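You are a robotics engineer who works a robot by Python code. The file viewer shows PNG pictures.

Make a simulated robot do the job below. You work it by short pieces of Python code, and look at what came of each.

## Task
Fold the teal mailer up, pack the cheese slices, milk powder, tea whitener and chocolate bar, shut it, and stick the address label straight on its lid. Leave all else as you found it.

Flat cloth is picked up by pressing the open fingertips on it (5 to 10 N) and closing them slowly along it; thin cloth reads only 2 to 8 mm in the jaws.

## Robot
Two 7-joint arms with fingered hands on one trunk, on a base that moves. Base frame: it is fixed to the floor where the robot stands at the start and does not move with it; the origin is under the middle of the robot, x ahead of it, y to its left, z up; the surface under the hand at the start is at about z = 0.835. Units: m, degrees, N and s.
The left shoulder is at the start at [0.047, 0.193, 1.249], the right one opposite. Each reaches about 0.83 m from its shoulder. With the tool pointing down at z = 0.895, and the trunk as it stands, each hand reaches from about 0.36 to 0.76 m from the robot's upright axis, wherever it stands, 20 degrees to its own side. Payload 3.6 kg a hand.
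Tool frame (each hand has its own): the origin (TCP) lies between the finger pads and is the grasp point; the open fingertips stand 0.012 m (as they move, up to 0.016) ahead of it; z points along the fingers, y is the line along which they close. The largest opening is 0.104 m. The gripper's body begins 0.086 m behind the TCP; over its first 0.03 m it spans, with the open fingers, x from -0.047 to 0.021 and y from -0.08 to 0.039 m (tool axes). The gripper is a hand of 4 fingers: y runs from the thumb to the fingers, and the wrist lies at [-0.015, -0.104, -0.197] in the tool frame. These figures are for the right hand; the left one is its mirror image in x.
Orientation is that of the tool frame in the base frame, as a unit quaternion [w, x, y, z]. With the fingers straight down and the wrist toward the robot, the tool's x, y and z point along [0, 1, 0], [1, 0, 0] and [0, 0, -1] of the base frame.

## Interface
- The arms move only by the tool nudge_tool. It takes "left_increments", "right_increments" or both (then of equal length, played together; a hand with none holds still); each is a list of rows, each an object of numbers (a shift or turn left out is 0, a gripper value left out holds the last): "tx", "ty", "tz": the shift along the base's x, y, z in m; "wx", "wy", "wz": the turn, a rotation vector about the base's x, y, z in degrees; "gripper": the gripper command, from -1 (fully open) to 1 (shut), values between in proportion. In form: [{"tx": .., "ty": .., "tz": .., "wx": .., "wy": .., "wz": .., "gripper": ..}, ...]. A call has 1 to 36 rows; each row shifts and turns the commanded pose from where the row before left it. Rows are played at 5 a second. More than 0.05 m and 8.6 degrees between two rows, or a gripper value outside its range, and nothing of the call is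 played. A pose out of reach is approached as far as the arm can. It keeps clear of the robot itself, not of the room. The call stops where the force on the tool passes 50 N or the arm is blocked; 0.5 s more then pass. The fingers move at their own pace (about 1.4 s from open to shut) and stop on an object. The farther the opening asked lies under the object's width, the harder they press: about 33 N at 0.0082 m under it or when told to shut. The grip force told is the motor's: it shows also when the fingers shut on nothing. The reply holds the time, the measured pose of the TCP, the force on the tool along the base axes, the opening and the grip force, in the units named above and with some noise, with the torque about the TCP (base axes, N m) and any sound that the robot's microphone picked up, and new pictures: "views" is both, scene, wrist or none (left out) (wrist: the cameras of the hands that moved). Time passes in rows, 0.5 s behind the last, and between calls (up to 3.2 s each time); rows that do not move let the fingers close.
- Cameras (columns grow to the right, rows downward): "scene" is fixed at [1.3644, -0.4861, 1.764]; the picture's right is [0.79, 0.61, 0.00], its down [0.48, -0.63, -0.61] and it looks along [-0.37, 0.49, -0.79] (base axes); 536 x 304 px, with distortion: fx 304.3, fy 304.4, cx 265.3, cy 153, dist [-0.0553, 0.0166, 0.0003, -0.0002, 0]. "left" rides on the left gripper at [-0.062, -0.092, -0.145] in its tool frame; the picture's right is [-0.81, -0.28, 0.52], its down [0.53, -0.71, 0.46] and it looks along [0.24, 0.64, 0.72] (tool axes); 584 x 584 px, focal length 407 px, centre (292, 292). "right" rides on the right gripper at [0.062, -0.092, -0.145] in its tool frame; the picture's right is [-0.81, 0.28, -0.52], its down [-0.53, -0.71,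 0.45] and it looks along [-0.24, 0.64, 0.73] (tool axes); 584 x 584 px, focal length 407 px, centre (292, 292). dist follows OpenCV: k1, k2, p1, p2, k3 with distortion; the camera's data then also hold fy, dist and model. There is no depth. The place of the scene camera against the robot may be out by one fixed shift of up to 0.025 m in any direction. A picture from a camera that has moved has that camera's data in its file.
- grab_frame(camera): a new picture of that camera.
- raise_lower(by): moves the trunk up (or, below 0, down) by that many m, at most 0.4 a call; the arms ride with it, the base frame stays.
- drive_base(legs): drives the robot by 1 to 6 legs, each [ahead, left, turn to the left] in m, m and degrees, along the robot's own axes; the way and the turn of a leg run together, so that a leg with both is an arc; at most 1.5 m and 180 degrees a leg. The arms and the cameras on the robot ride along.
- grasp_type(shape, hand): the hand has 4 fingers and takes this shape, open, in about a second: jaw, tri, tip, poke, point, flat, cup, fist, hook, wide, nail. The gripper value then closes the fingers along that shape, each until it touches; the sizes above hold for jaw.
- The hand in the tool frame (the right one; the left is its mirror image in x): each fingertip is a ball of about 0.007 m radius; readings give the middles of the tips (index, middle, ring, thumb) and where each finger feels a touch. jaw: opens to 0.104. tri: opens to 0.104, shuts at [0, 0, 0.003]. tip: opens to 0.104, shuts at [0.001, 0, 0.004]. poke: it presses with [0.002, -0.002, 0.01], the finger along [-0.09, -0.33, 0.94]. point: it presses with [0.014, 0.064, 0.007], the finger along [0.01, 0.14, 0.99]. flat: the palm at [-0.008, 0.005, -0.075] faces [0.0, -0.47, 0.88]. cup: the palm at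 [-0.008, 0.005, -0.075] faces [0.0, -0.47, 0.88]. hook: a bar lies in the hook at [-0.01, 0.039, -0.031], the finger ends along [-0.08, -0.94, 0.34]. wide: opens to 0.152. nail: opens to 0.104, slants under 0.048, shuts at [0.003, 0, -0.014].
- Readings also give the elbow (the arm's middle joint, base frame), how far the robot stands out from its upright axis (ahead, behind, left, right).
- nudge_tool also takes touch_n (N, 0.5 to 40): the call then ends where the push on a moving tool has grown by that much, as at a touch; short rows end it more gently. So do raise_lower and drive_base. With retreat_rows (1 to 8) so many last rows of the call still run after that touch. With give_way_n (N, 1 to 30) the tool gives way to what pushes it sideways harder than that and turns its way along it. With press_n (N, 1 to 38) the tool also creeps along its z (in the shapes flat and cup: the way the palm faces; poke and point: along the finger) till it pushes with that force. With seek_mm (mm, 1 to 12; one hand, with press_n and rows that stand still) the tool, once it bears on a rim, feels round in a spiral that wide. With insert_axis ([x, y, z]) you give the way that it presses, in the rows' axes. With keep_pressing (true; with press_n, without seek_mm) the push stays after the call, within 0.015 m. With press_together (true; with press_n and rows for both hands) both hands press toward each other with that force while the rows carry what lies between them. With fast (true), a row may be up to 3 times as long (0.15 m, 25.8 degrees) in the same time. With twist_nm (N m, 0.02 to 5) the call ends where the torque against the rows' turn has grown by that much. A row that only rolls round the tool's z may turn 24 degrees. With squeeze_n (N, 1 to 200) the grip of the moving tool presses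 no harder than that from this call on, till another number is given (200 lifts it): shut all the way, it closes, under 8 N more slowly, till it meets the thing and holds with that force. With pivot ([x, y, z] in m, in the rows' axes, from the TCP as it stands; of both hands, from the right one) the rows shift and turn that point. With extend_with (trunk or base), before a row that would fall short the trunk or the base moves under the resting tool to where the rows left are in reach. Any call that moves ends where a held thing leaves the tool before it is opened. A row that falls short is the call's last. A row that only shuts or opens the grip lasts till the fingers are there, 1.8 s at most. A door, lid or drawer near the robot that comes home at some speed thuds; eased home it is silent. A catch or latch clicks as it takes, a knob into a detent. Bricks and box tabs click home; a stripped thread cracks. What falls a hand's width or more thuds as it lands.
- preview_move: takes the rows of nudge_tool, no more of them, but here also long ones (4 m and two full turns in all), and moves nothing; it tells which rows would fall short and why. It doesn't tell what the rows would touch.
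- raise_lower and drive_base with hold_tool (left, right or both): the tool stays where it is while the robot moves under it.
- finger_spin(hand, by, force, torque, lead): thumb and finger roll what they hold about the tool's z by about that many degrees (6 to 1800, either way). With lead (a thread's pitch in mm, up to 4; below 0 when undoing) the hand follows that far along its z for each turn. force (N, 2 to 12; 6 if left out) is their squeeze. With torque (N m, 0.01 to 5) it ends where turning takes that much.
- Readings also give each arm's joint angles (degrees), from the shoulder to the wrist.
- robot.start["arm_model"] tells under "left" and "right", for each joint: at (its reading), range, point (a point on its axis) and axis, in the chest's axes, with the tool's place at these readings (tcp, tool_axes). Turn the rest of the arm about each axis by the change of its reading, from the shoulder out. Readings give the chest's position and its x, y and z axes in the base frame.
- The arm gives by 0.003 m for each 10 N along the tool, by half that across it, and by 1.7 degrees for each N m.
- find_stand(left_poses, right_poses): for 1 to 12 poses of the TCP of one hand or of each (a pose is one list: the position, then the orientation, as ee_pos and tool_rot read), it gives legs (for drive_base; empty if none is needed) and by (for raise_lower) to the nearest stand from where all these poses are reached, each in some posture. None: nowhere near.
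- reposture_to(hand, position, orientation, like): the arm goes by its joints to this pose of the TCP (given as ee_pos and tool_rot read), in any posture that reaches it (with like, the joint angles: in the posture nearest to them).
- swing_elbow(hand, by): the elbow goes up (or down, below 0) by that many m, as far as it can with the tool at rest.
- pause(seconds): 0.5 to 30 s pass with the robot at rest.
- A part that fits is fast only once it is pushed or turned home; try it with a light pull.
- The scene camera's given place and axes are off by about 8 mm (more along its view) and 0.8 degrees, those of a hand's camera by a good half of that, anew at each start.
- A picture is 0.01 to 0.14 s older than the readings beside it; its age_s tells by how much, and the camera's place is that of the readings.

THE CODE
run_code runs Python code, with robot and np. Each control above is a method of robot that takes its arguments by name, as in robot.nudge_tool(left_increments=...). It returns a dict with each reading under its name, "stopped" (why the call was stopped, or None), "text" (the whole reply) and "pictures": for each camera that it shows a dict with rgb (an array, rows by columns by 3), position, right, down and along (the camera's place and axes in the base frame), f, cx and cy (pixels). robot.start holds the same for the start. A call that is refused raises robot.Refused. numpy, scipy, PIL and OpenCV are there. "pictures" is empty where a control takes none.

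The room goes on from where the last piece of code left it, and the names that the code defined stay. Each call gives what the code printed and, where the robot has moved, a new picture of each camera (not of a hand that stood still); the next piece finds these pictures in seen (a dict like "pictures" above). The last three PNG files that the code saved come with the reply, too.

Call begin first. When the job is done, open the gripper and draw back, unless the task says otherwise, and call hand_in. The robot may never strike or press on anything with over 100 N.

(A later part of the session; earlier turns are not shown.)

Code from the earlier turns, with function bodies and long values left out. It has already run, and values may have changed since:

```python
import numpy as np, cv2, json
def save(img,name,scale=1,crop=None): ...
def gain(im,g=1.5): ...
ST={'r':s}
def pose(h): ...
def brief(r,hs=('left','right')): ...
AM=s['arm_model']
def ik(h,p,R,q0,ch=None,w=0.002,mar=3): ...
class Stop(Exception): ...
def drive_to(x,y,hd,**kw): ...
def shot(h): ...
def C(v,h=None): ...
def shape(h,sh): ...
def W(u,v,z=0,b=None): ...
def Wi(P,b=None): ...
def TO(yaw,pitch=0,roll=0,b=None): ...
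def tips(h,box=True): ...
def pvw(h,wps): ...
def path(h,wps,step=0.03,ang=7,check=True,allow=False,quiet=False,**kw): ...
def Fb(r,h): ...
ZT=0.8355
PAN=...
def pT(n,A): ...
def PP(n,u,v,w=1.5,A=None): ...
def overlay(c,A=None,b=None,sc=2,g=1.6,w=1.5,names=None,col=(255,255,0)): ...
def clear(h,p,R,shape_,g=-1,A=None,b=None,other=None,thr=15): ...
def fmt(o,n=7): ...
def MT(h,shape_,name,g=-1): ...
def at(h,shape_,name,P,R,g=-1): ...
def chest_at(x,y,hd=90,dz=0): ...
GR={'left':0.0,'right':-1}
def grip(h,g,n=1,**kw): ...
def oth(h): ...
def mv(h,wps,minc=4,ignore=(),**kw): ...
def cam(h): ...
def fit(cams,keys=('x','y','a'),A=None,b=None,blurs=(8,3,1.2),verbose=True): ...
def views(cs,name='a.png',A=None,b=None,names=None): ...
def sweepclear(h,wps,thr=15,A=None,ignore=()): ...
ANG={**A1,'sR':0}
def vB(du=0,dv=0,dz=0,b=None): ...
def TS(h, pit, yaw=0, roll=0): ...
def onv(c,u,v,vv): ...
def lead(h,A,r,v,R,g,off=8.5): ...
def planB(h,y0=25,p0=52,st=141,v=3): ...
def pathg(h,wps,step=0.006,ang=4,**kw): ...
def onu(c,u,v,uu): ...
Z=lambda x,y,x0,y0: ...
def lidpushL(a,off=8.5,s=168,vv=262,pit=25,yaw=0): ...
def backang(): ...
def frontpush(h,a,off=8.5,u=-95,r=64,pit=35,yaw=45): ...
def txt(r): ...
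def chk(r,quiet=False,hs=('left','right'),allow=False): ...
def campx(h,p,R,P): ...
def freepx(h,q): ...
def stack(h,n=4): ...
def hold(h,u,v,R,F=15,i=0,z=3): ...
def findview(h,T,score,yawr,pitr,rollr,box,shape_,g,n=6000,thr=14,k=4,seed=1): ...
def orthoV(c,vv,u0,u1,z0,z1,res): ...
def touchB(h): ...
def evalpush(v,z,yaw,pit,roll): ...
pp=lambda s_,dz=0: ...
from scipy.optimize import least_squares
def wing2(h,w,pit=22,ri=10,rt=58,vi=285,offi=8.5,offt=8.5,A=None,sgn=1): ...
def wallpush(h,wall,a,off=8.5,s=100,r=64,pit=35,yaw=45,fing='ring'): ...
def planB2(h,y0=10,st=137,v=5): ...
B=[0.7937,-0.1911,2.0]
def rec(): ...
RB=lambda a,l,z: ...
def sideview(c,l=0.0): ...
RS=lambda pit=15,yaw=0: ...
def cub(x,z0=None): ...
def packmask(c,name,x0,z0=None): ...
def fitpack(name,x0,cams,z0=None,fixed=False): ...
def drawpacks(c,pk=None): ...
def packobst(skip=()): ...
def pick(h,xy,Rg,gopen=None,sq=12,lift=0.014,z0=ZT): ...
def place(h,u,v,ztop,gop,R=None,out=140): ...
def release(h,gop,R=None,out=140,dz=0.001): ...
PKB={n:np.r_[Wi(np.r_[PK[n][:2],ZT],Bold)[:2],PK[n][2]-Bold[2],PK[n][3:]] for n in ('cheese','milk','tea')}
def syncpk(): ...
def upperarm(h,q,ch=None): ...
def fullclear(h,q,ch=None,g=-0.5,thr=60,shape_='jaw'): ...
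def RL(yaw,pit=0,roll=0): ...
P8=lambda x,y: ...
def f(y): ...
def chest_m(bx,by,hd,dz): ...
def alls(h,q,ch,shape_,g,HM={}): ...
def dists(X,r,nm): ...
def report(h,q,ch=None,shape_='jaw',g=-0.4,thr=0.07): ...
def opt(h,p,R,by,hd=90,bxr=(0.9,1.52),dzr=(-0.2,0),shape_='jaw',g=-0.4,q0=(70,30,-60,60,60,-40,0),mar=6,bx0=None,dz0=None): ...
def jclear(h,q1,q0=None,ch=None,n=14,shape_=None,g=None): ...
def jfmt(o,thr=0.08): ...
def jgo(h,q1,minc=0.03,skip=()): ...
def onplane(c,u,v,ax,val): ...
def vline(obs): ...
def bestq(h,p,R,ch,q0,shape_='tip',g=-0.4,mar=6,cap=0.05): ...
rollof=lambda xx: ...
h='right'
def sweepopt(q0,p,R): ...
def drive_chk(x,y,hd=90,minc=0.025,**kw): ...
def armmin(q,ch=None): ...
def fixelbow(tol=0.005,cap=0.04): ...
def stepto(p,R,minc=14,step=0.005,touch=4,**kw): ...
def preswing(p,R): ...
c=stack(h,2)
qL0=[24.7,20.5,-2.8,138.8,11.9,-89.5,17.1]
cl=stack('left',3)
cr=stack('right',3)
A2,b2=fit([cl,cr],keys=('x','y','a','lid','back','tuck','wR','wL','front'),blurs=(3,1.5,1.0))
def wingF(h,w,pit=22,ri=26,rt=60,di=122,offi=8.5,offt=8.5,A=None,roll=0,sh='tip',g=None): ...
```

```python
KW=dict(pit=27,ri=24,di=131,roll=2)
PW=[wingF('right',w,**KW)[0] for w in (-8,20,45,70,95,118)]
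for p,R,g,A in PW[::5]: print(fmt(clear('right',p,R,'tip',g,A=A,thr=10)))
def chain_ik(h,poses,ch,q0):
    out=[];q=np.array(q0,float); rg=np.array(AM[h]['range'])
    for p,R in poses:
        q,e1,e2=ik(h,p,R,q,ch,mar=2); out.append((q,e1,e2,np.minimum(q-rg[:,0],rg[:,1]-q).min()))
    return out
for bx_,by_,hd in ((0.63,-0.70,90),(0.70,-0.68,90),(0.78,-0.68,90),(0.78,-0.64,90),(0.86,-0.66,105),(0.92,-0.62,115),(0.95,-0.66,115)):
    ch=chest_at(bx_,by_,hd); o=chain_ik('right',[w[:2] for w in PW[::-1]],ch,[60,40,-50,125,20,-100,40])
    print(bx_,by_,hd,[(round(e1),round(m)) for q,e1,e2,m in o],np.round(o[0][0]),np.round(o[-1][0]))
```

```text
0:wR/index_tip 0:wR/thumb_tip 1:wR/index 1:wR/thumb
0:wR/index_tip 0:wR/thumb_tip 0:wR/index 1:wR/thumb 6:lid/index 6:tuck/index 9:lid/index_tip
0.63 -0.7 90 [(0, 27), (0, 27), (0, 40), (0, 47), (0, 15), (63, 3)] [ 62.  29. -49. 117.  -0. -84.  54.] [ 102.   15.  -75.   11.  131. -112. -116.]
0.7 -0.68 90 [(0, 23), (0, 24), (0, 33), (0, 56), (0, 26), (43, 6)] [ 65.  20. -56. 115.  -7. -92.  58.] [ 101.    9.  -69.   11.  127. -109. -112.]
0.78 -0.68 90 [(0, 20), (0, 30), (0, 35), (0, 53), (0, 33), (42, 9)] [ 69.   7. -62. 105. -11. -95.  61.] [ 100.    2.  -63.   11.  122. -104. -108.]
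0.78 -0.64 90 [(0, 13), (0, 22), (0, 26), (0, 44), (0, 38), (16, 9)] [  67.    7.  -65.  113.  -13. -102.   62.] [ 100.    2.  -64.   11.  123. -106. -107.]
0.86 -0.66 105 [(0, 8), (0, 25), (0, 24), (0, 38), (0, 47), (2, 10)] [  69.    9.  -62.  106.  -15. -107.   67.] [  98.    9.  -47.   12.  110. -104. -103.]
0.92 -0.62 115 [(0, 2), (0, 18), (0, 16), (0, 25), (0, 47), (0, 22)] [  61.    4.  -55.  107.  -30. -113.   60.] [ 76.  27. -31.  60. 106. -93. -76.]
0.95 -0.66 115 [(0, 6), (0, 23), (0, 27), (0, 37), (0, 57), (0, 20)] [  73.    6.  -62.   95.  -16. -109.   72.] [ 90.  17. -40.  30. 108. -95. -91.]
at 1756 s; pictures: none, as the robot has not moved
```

```python
def drive2(x,y,hd,minc=25,dry=False):
    bx,by,bh=ST['r']['robot x, y, heading']; best={}
    for t in np.linspace(0,1,7):
        ch=chest_at(bx+(x-bx)*t,by+(y-by)*t,bh+(hd-bh)*t)
        for hh in ('left','right'):
            for d,n,pt in fullclear(hh,ST['r'][hh+'_joint angles'],ch,GR[hh],thr=70,shape_=ST['r'][hh+'_shape']):
                if d<best.get((hh,n),(1e9,))[0]: best[(hh,n)]=(d,hh[0]+':'+n,pt)
    o=sorted(best.values()); print('drive clear',fmt(o))
    if dry: return
    if o and o[0][0]<minc: raise Stop('too close')
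    cx,cy,chh=bx,by,bh; a=np.radians((chh+hd)/2); d=np.array([x-cx,y-cy]); th=np.radians(hd-chh); k=1 if abs(th)<1e-3 else (th/2)/np.sin(th/2)
    r=robot.drive_base(legs=[[float(k*d@[np.cos(a),np.sin(a)]),float(k*d@[-np.sin(a),np.cos(a)]),float(hd-chh)]],touch_n=5); chk(r,True); print('base',r['robot x, y, heading']); return r
h='right'; bx,by,bh=ST['r']['robot x, y, heading']
mv(h,[([bx+0.24,by+0.47,1.06],RS(20))],step=0.03); shape(h,'tip'); grip(h,PW[0][2],1)
drive2(0.92,-0.80,90)
drive2(0.92,-0.80,112)
drive2(0.92,-0.665,112)
print(Wi(pose('left')[0]),Wi(pose('right')[0]))
```

```text
right clear: 
drive clear 
base [0.9116, -0.8076, 89.0]
drive clear 
base [0.9206, -0.796, 112.9]
drive clear 
base [0.918, -0.6709, 111.8]
[ -74.21804955 -136.94911746  166.2       ] [338.87062617  39.78230587 225.3       ]
at 1773 s; pictures: scene, right, left
```

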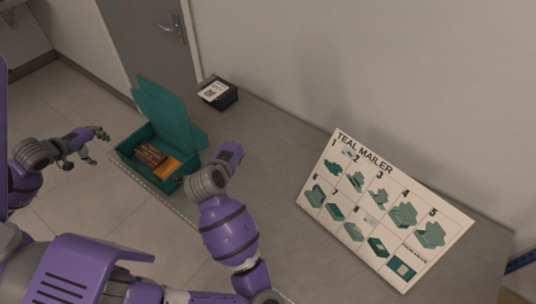

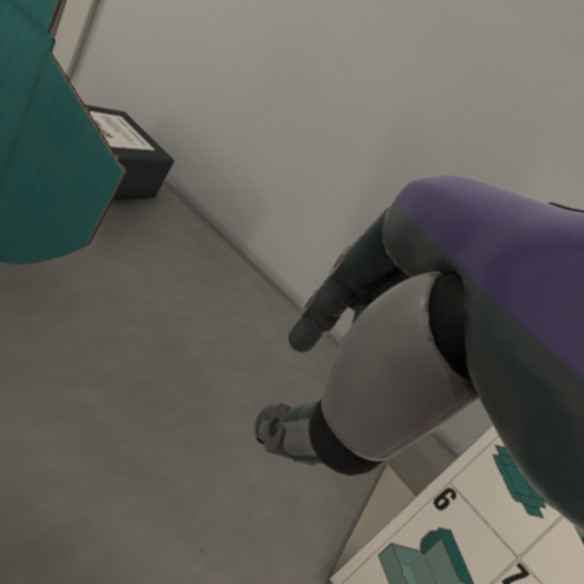

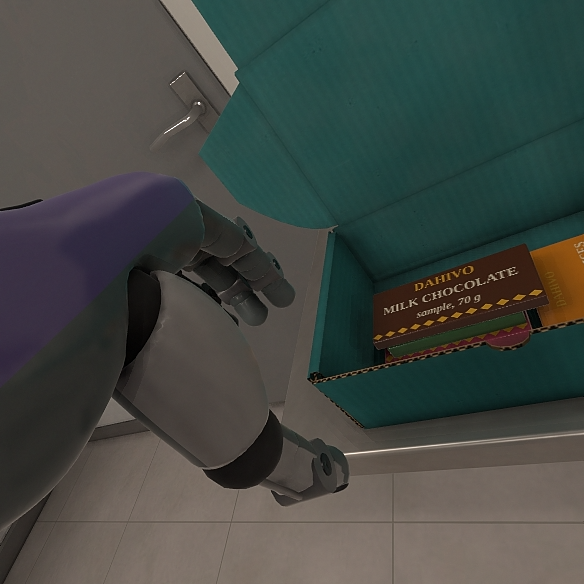

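```python
cl=stack('left',2); cr=stack('right',2)
A2,b2=fit([cl,cr],keys=('x','y','a'),blurs=(2,1.0))
grip('left',0.4,1)
vf=PP('front',-70,-81.5-60)[1]; print('front wall v',vf)
Rl=TO(90,2)
mv('left',[(W(-72,vf,125),Rl),(W(-72,vf,62),Rl)],step=0.012)
r=grip('left',1,1,squeeze_n=15); r=chk(robot.pause(seconds=1.0),hs=('left',)); GR['left']=0.95
(pe,Re,ge,Ae),inf=wingF('right',-3.5,**{**KW,'offi':15,'offt':15},g=PW[0][2]); print(inf,fmt(clear('right',pe,Re,'tip',ge,thr=15)))
p0,R0=pose('right')
way=[(W(270,70,255),TS('right',27,30)),(pe+vB(45,10,50),Re),(pe+vB(10,3,48),Re)]
print(pvw('right',way)); print(pvw('right',way+[(pe,Re)]+[w[:2] for w in PW[1:]])); print(fmt(sweepclear('right',way+[(pe,Re)],25)))
```

```text
fit [ 0.6306 -0.1919  2.623 ] {'front': 88.8, 'back': 86.1, 'wR': -3.5, 'lid': 1.9, 'efL': 90.0, 'efR': 90.0, 'ebR': 90.0, 'sR': 90.0, 'ebL': 90.0, 'sL': 90.0, 'tL': 88.0, 'iL': 92.0, 'tR': 90.0, 'iR': 90.0, 'tuck': -3.3, 'wL': 1.3}
front wall v -82.75654519300141
left clear: 13:iL/ring 13:tL/ring 14:front/thumb_tip 17:efL/ring 19:sL/ring
L p [ 0.5607 -0.273   0.8979] F [0.0, -1.4, -0.4] T [0.0, 0.02, -0.14] w 0.0 gf 15.0 J [36.7, 33.2, -20.1, 109.8, 33.1, -72.8, 9.5]
  > left_mean force: [0.2, -0.85, -0.14]
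  > left_touch: [[-0.0059, 0.0004, 0.0037], [0.0108, 0.0003, 0.0042], [0.0283, 0.0002, 0.0012], [0.0006, -0.0033, 0.0029]]
  > right_mean force: [0.18, -0.28, -0.19]
  > stops so far: 2, the hardest at 54 N
(-49, 50, 113) 6:wR/thumb_tip 6:wR/index_tip 7:wR/index 9:wR/middle 9:wR/thumb 12:tuck/ring 12:lid/middle
right hand would fall short: row 15, 16 (row 15: the arm is stretched; short by 0.007 m and 6.0 degrees; no clear posture reaches the last pose from here; it does with the base 0.1 m ahead and 0.0 to the left; it does with the tool turned by [28.0, 2.0, -10.0] degrees about the base axes; with extend_with the robot looks for a place from which the rows are in reach)
right hand would fall short: row 8, 9, 10, 11 (row 8: the arm is stretched; short by 0.015 m and 14.0 degrees; another posture of the arm reaches the last pose; with extend_with the robot looks for a place from which the rows are in reach)
6:wR/index_tip 12:lid/middle 12:tuck/ring
at 1781 s; pictures: scene, left
```

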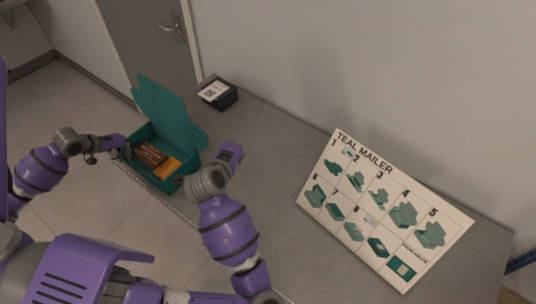

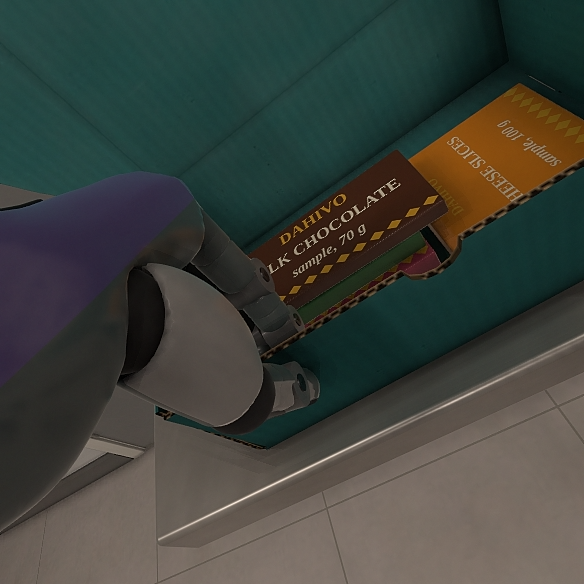

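```python
B[:]=[0.6295,-0.1913,2.5]
KW=dict(pit=27,ri=19,rt=64,di=131,roll=2)
G=wingF('right',45,**KW)[0][2]; print('g',G)
PW={w:wingF('right',w,**KW,g=G)[0] for w in range(-5,121,5)}
print(fmt(clear('right',*PW[115][:2],'tip',G,A=PW[115][3],thr=10)))
(pe,Re,ge,Ae),inf=wingF('right',-3.5,**{**KW,'offi':12,'offt':12},g=G); print(inf,fmt(clear('right',pe,Re,'tip',ge,thr=15)))
way=[(W(270,70,255),TS('right',27,30)),(pe+vB(30,5,44),Re),(pe+vB(6,1,42),Re)]
print(pvw('right',way)); print(pvw('right',way+[(pe,Re)]+[PW[w][:2] for w in (0,20,40,60,80,100,115)])); print(fmt(sweepclear('right',way+[(pe,Re)],25)))
```

```text
g 0.23400391318441155
0:wR/thumb_tip 0:wR/index_tip 0:wR/index 1:wR/thumb 4:lid/index 5:tuck/index 5:lid/index_tip
(-30, 62, 108) 3:wR/thumb_tip 4:wR/index_tip 4:wR/index 5:wR/thumb 9:wR/middle 14:lid/index 14:lid/index_tip
every row is in reach
every row is in reach
1:wR/thumb_tip 14:lid/middle 19:tuck/middle
at 1781 s; pictures: scene
```

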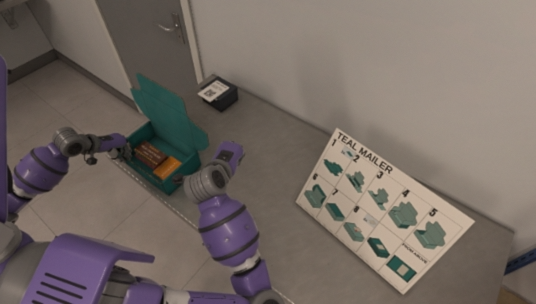

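```python
h='right'; grip(h,G,1); print(np.round(np.array(ST['r']['right_fingertips'])*1000,1)[[0,3]],MT(h,'tip','index',G),MT(h,'tip','thumb',G))
mv(h,way,step=0.015,ang=5); brief(ST['r'],(h,)); print(tips(h)[[0,3]])
cr=stack('right',3); cl=stack('left',2); views([cr,cl])
```

```text
[[  0.1  27.    3.7]
 [ -0.5 -27.6   2.6]] [0.001     0.0269159 0.004    ] [ 0.        -0.0269159  0.003    ]
right clear: 14:wR/thumb_tip 22:lid/index_tip 24:tuck/index
R p [ 0.7908 -0.0912  1.0825] F [0.3, -0.8, -0.1] T [-0.03, 0.0, 0.02] w 0.0377 gf 0.1 J [91.4, 16.9, -31.6, 33.8, 100.9, -101.3, -86.0]
  > left_touch: [[-0.0064, 0.0001, 0.0045], [0.0095, -0.0001, 0.0041], [0.028, 0.0003, -0.0003], [0.0003, -0.0032, 0.0031]]
  > right joints allow a turn about the tool's z of: [220.0, 0.0]
  > stops so far: 2, the hardest at 54 N
[[143.4  79.7 255.9]
 [185.3 105.6 232.2]]
at 1787 s; pictures: scene, right, a.png
```

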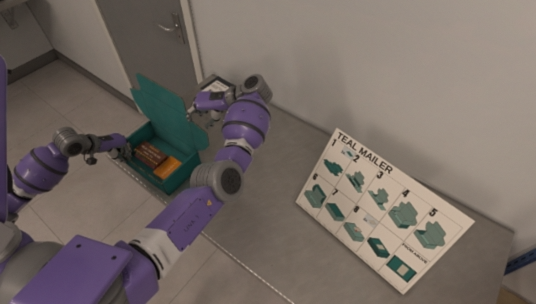

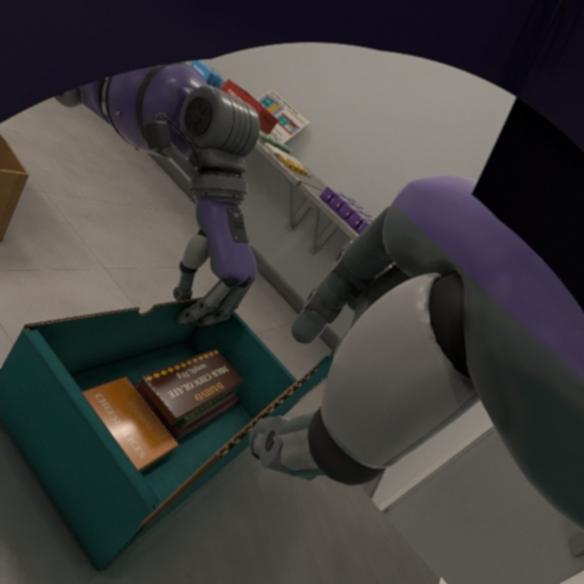

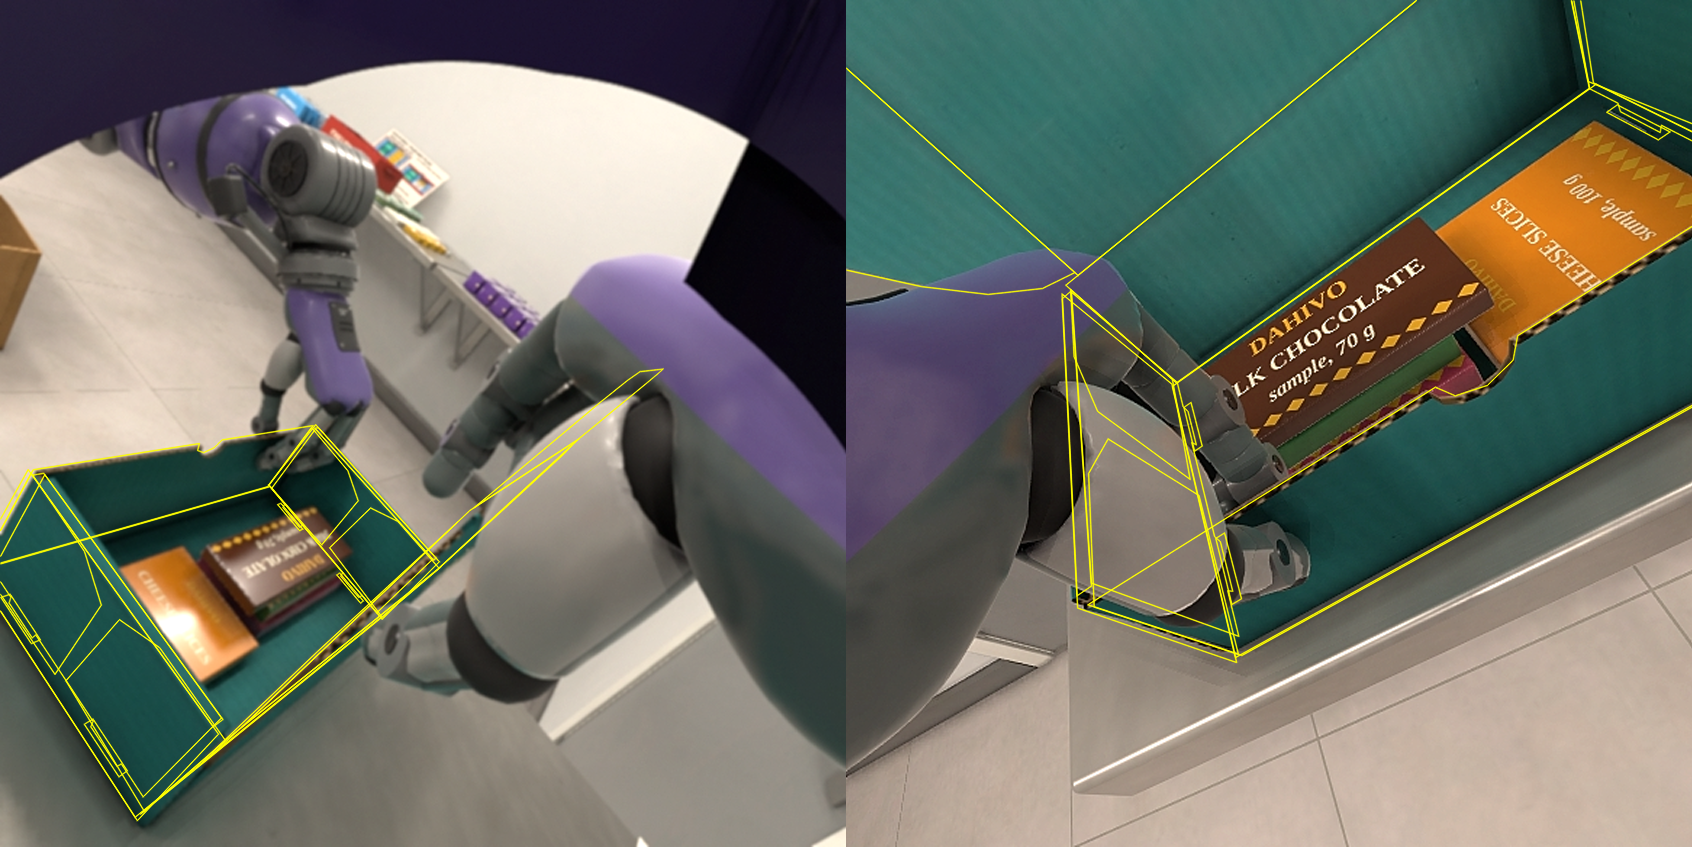

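```python
ANG['lid']-=1.0
PW={w:wingF('right',w,**KW,g=G)[0] for w in range(-5,126,5)}
(pe,Re,ge,Ae),inf=wingF('right',-3.5,**{**KW,'offi':12,'offt':12},g=G)
r=path(h,[(pe+vB(4,1,30),Re),(pe,Re)],step=0.005,quiet=True,touch_n=2.5); print(tips(h)[[0,3]],r.get('right_touch'))
def lev(h,ws,PW):
    r=path(h,[PW[w][:2] for w in ws],step=0.005,ang=2.6,quiet=True)
    r=chk(robot.pause(seconds=0.6),True)
    print(ws[-1],'touch',[t for t in touchB(h) if t],'F',Fb(r,h),'T',r[h+'_wrist_torque'],'w',r[h+'_grip_width'],'other',Fb(r,oth(h)),np.round(r[h+'_joint angles']))
lev(h,[0,5],PW); lev(h,[10,15],PW); lev(h,[20,25,30],PW)
cr=stack('right',2); cl=stack('left',2); views([cr,cl],A={**ANG,'wR':30})
```

```text
[[136.4  85.2 217.3]
 [178.6 110.3 193.4]] None
5 touch [[138.5, 94.0, 213.5], [184.3, 93.1, 190.5]] F [-0.  -0.  -0.2] T [0.0, -0.02, 0.02] w 0.0389 other [-0.2 -0.4  0.1] [ 74.  26. -29.  64.  99. -80. -67.]
15 touch [[136.0, 85.5, 215.2], [182.1, 75.4, 191.6]] F [ 0.5  0.5 -0. ] T [0.05, -0.03, 0.07] w 0.0399 other [-0.5 -0.3  0.2] [ 66.  31. -28.  80.  94. -69. -53.]
30 touch [[132.4, 82.7, 216.0], [175.1, 62.8, 191.0]] F [0.8 0.2 0.3] T [0.02, -0.07, 0.11] w 0.0399 other [-0.5 -0.3 -0.1] [ 60.  34. -29.  96.  78. -57. -31.]
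at 1796 s; pictures: scene, right, a.png
```

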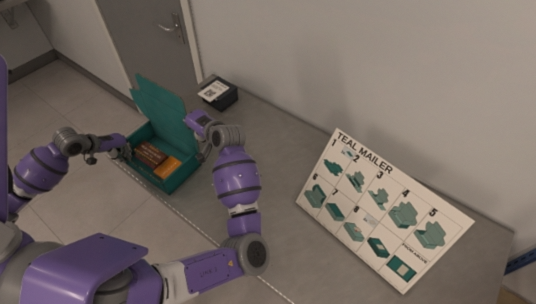

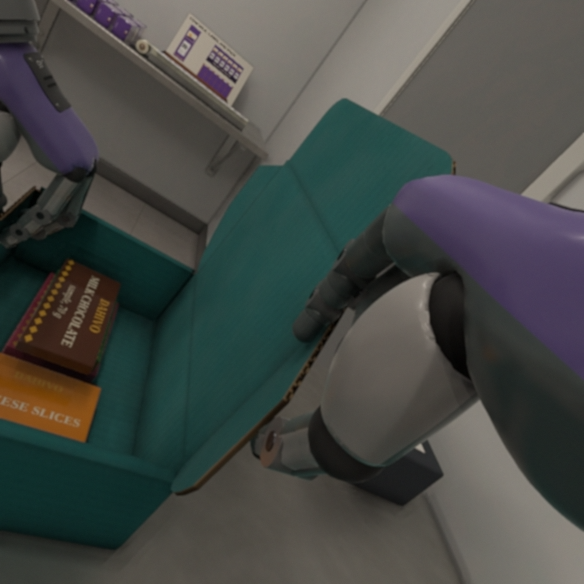

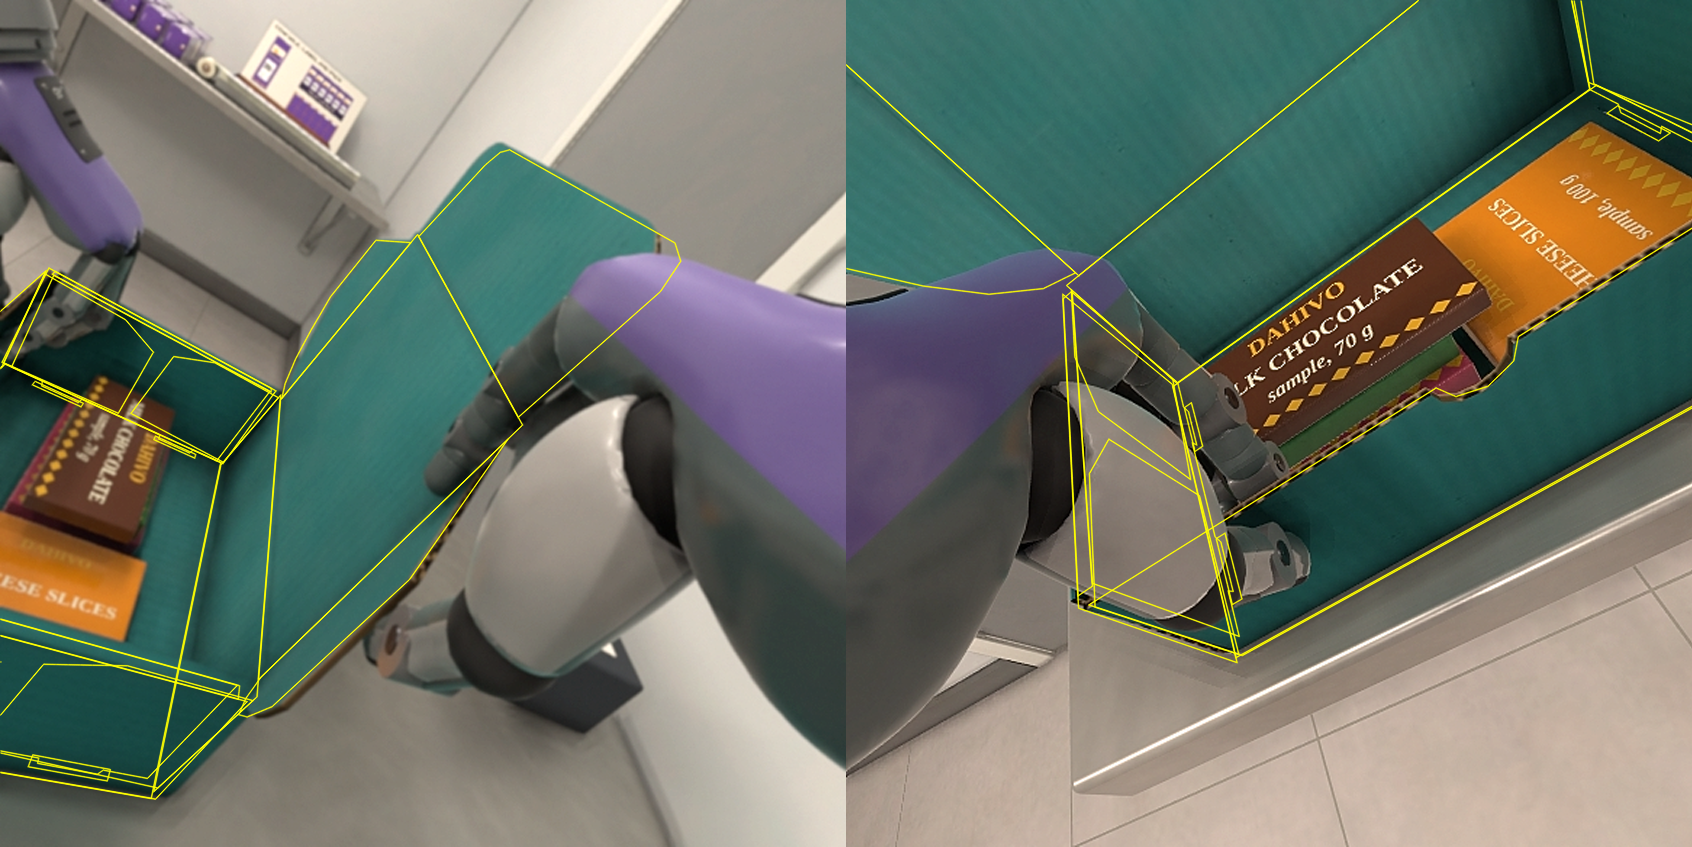

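```python
lev(h,[35,40,45,50],PW); lev(h,[55,60,65,70],PW); lev(h,[75,80,85,90],PW); lev(h,[95,100,105],PW); lev(h,[110,115],PW)
t_hold=ST['r']['time']
cr=stack('right',2); cl=stack('left',2); views([cr,cl],A={**ANG,'wR':112})
```

```text
50 touch [[127.5, 77.6, 215.2], [159.3, 44.2, 191.1]] F [ 0.3  0.4 -0.6] T [0.06, -0.07, 0.1] w 0.0409 other [-0.3 -0.7  0. ] [ 53.  32. -30. 112.  44. -56.   4.]
70 touch [[124.4, 77.1, 216.6], [144.5, 33.9, 193.7]] F [ 0.1  0.2 -1.7] T [0.07, 0.01, 0.08] w 0.0403 other [-0.3 -0.5  0.1] [ 50.  21. -31. 119.  12. -71.  24.]
90 touch [[114.7, 76.0, 215.1], [118.5, 29.5, 191.4]] F [ 0.2 -0.5  0.8] T [-0.05, -0.06, 0.07] w 0.0379 other [-0.2 -0.1  0.2] [ 53.  12. -40. 115. -12. -85.  40.]
105 touch [[111.3, 76.5, 217.5], [102.8, 31.1, 191.5]] F [-1.  -0.1 -0.6] T [0.02, -0.07, 0.13] w 0.0403 other [-0.   0.3 -0. ] [ 57.   5. -46. 107. -25. -97.  50.]
115 touch [[107.6, 76.8, 217.1], [93.3, 33.7, 191.0]] F [-0.9 -0.3  0.2] T [-0.03, -0.1, 0.13] w 0.0395 other [-0.   0.1  0.4] [  60.   -1.  -47.   99.  -32. -102.   55.]
at 1808 s; pictures: scene, right, a.png
```

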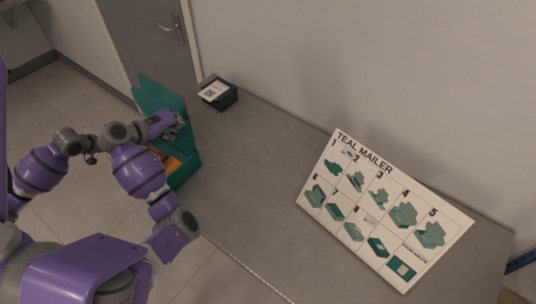

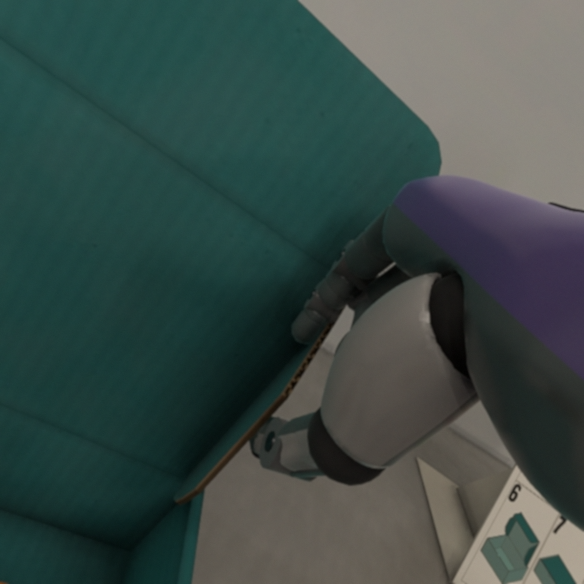

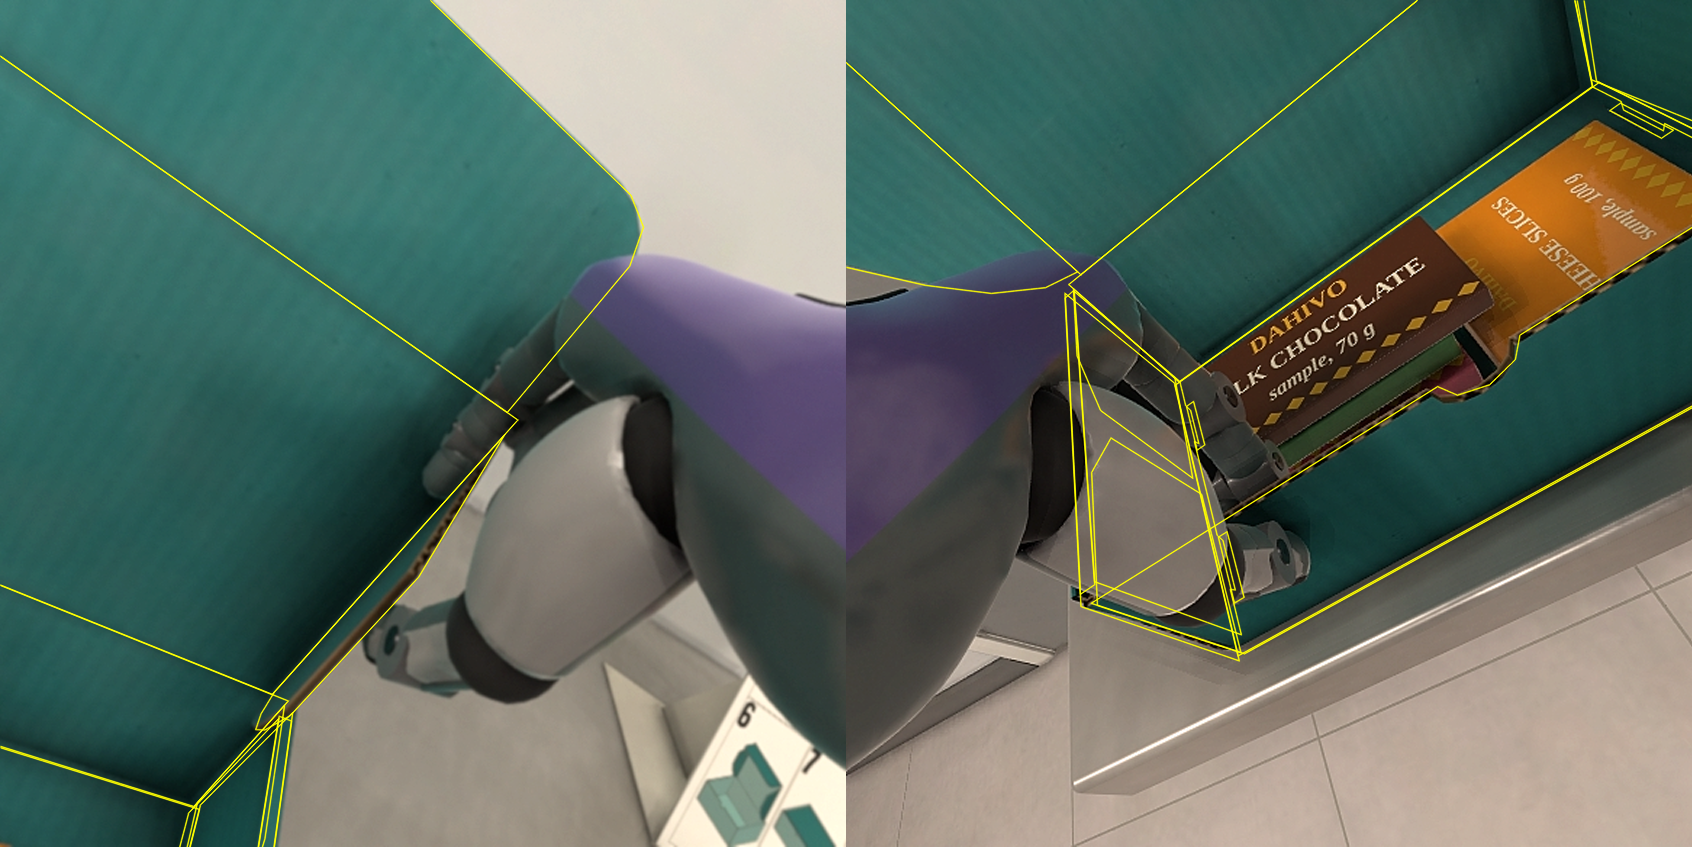

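```python
def tz(h,n=6,dt=0.5):
    return np.round(np.mean([chk(robot.pause(seconds=dt),True)[h+'_wrist_torque'] for i in range(n)],0),3)
for k in range(3):
    print(ST['r']['time']-t_hold,tz(h)); chk(robot.pause(seconds=9),True)
print(ST['r']['time']-t_hold,tz(h))
for w in (110,105,100,95,90):
    lev(h,[w],PW)
cr=stack('right',2); A3,_=fit([cr],keys=('wR','lid'),A={**ANG,'wR':92},blurs=(2,1)); views([cr,cam('left')],A=A3)
```

```text
0.0 [-0.    -0.075  0.107]
12.0 [-0.02  -0.008  0.033]
24.100000000000136 [-0.025 -0.027  0.025]
36.100000000000136 [-0.003 -0.015  0.032]
110 touch [[109.9, 76.9, 215.9], [99.6, 32.8, 194.0]] F [ 0.2 -0.4  0.4] T [-0.01, 0.01, 0.05] w 0.0371 other [-0.9 -0.1 -0.3] [ 58.   2. -46. 103. -29. -99.  53.]
105 touch [[101.6, 31.6, 189.6]] F [1.  0.1 0.5] T [-0.01, -0.05, 0.02] w 0.0389 other [-0.5 -0.5  0.1] [ 57.   5. -45. 107. -25. -96.  49.]
100 touch [[114.9, 76.4, 216.1], [109.9, 28.5, 190.9]] F [-0.3 -0.1 -0.1] T [0.01, -0.03, 0.02] w 0.0431 other [-0.1  0.2  0.1] [ 55.   8. -44. 110. -21. -93.  48.]
95 touch [[115.5, 74.9, 215.1], [113.8, 29.6, 191.8]] F [-0.1  0.4 -0.4] T [0.05, -0.01, 0.0] w 0.041 other [-0.4 -0.3  0. ] [ 57.  12. -45. 113. -15. -91.  47.]
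90 touch [[116.6, 75.2, 218.0], [119.1, 30.2, 194.4]] F [0.1 0.1 0.2] T [-0.03, -0.01, -0.03] w 0.0398 other [-0.3 -0.2  0.1] [ 56.  15. -43. 115. -10. -87.  44.]
fit [ 0.6295 -0.1913  2.5   ] {'front': 88.8, 'back': 86.1, 'wR': 91.7, 'lid': 1.2, 'efL': 90.0, 'efR': 90.0, 'ebR': 90.0, 'sR': 90.0, 'ebL': 90.0, 'sL': 90.0, 'tL': 88.0, 'iL': 92.0, 'tR': 90.0, 'iR': 90.0, 'tuck': -3.3, 'wL': 1.3}
at 1855 s; pictures: scene, right, a.png
```

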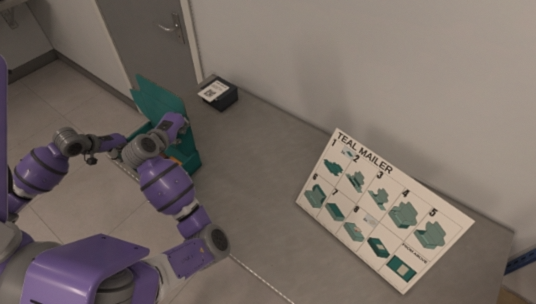

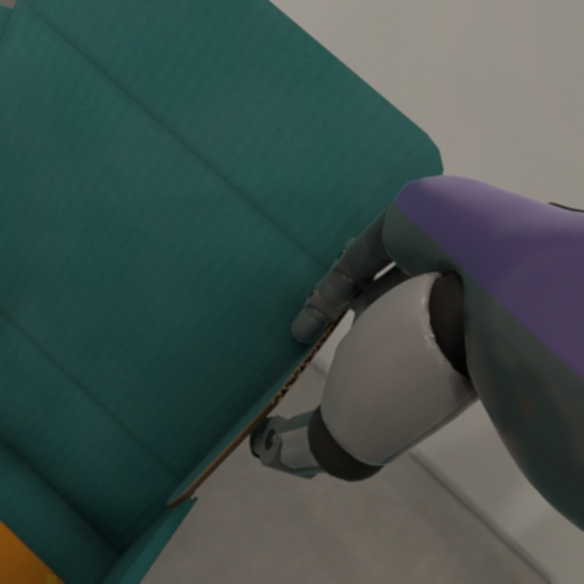

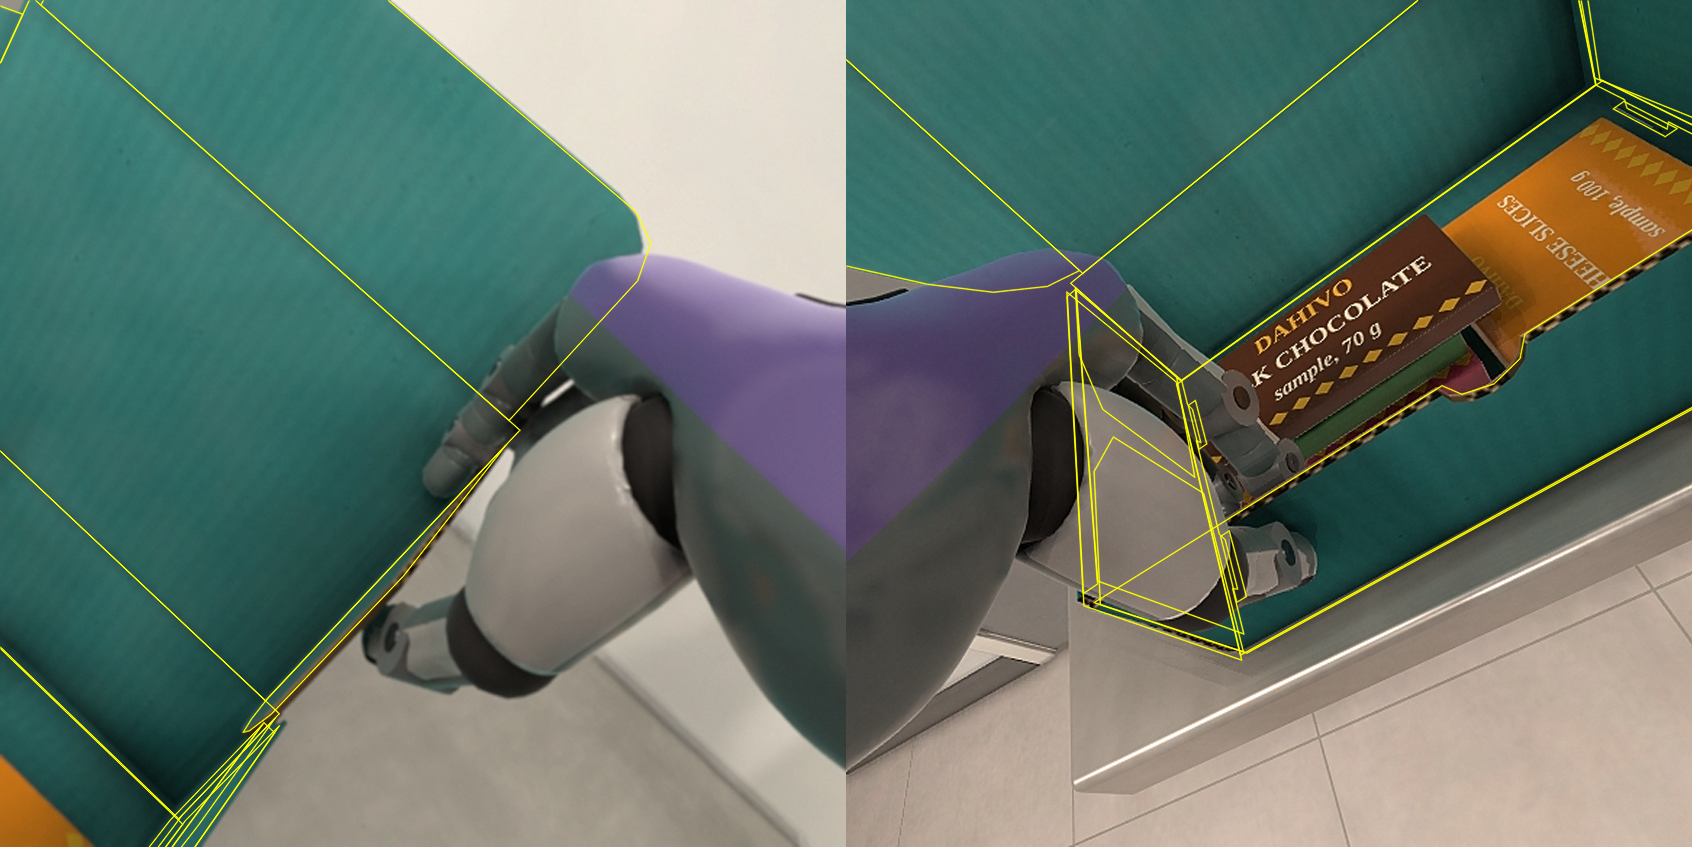

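```python
lev(h,[95,100,105,110,115],PW)
chk(robot.pause(seconds=20),True); chk(robot.pause(seconds=20),True)
lev(h,[110,105,100],PW)
res=[]
for w in (95,90,85):
    lev(h,[w],PW); cr=stack('right',2); A3,_=fit([cr],keys=('wR','lid'),A={**ANG,'wR':94},blurs=(2,1),verbose=False); print(A3['wR'],A3['lid']); res.append(overlay(cr,A3,B,sc=1.45))
save(np.hstack([r_[300:,100:650] for r_ in res]),'a.png')
```

```text
115 touch [[90.6, 33.0, 190.1]] F [ 0.9 -0.1 -0.4] T [-0.01, 0.02, 0.0] w 0.0425 other [-0.6 -0.2  0. ] [  61.    0.  -48.   99.  -31. -103.   57.]
100 touch [[114.3, 77.4, 217.9], [108.5, 30.9, 193.2]] F [-0.1 -0.  -0.4] T [0.01, -0.06, 0.02] w 0.0407 other [-0.3 -0.4  0. ] [ 57.   8. -46. 110. -20. -94.  49.]
95 touch [[113.0, 27.1, 192.5]] F [0.3 0.3 0. ] T [0.02, 0.03, 0.0] w 0.0405 other [-0.2  0.2 -0. ] [ 56.  12. -44. 113. -15. -90.  46.]
95.5 1.9
90 touch [[116.9, 75.5, 214.7], [120.5, 29.4, 190.9]] F [-0.3 -0.4  0.8] T [-0.01, -0.03, 0.04] w 0.0378 other [0.5 0.1 0.4] [ 55.  15. -43. 115. -11. -86.  44.]
87.9 1.2
85 touch [[119.0, 75.0, 216.6]] F [-0.5 -0.1  0.2] T [0.02, -0.03, 0.04] w 0.0403 other [ 0.3  0.2 -0.1] [ 55.  18. -42. 117.  -5. -82.  42.]
94.1 -0.2
at 1905 s; pictures: scene, right, a.png
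```

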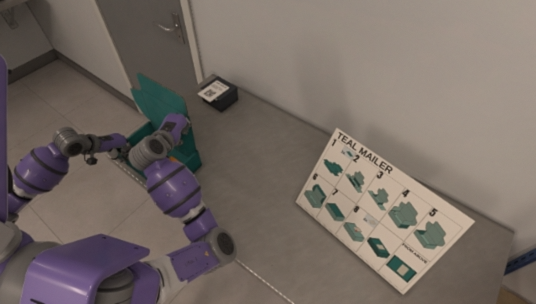

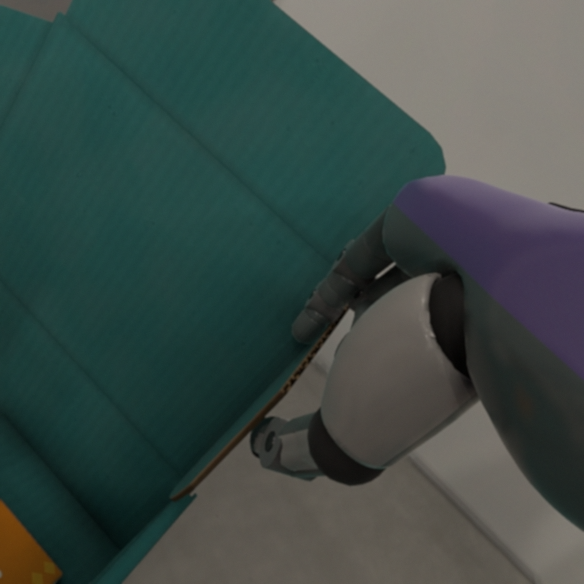

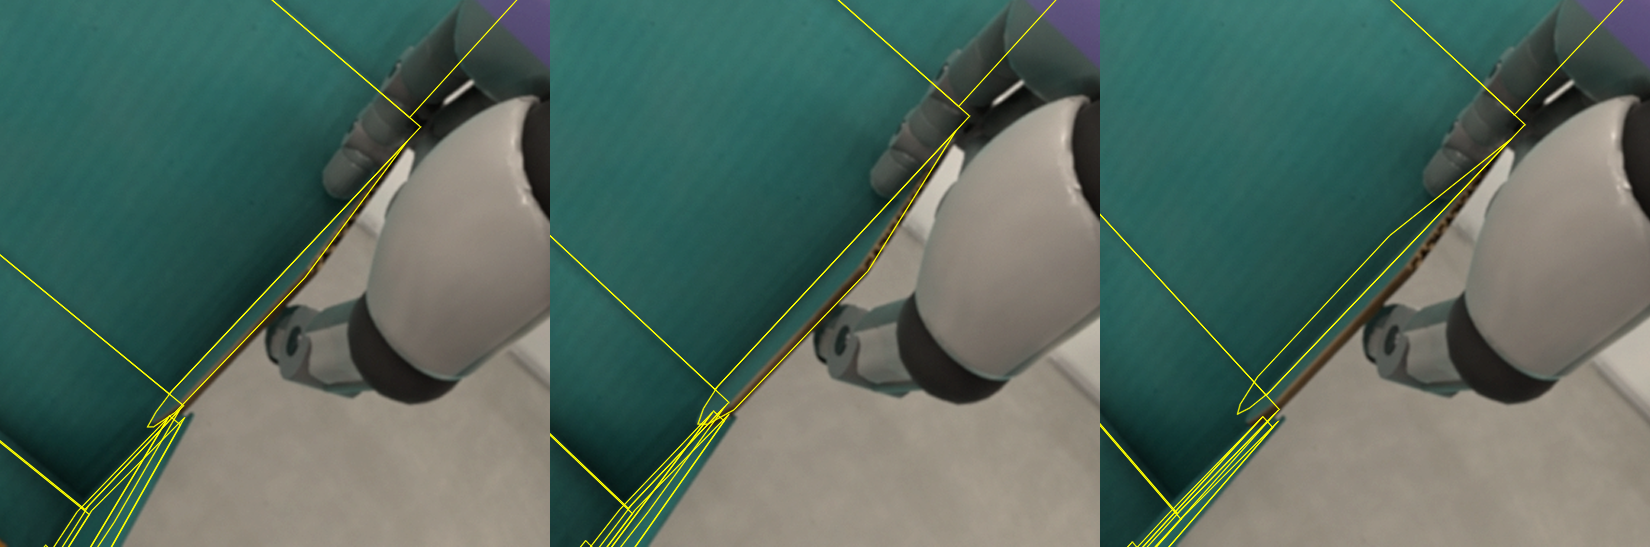

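```python
(px,Rx_,gx,Ax),inf=wingF('right',92,**{**KW,'offi':12,'offt':12},g=G)
r=path(h,[(px,Rx_),(px+vB(0,-6,48),Rx_)],step=0.006,quiet=True,touch_n=4)
mv(h,[(px+vB(10,-90,40),TO(100,25))],step=0.015,minc=-30)
cr=stack('right',3); s=C(shot('scene'),'scene')
A3,b3=fit([cr],keys=('wR','lid','x','y'),A={**ANG,'wR':92},blurs=(3,2,1)); views([cr,s],A=A3,b=b3)
```

```text
right clear: 
fit [ 0.6315 -0.1917  2.5   ] {'front': 88.8, 'back': 86.1, 'wR': 91.9, 'lid': 0.8, 'efL': 90.0, 'efR': 90.0, 'ebR': 90.0, 'sR': 90.0, 'ebL': 90.0, 'sL': 90.0, 'tL': 88.0, 'iL': 92.0, 'tR': 90.0, 'iR': 90.0, 'tuck': -3.3, 'wL': 1.3}
at 1909 s; pictures: scene, right, a.png
```

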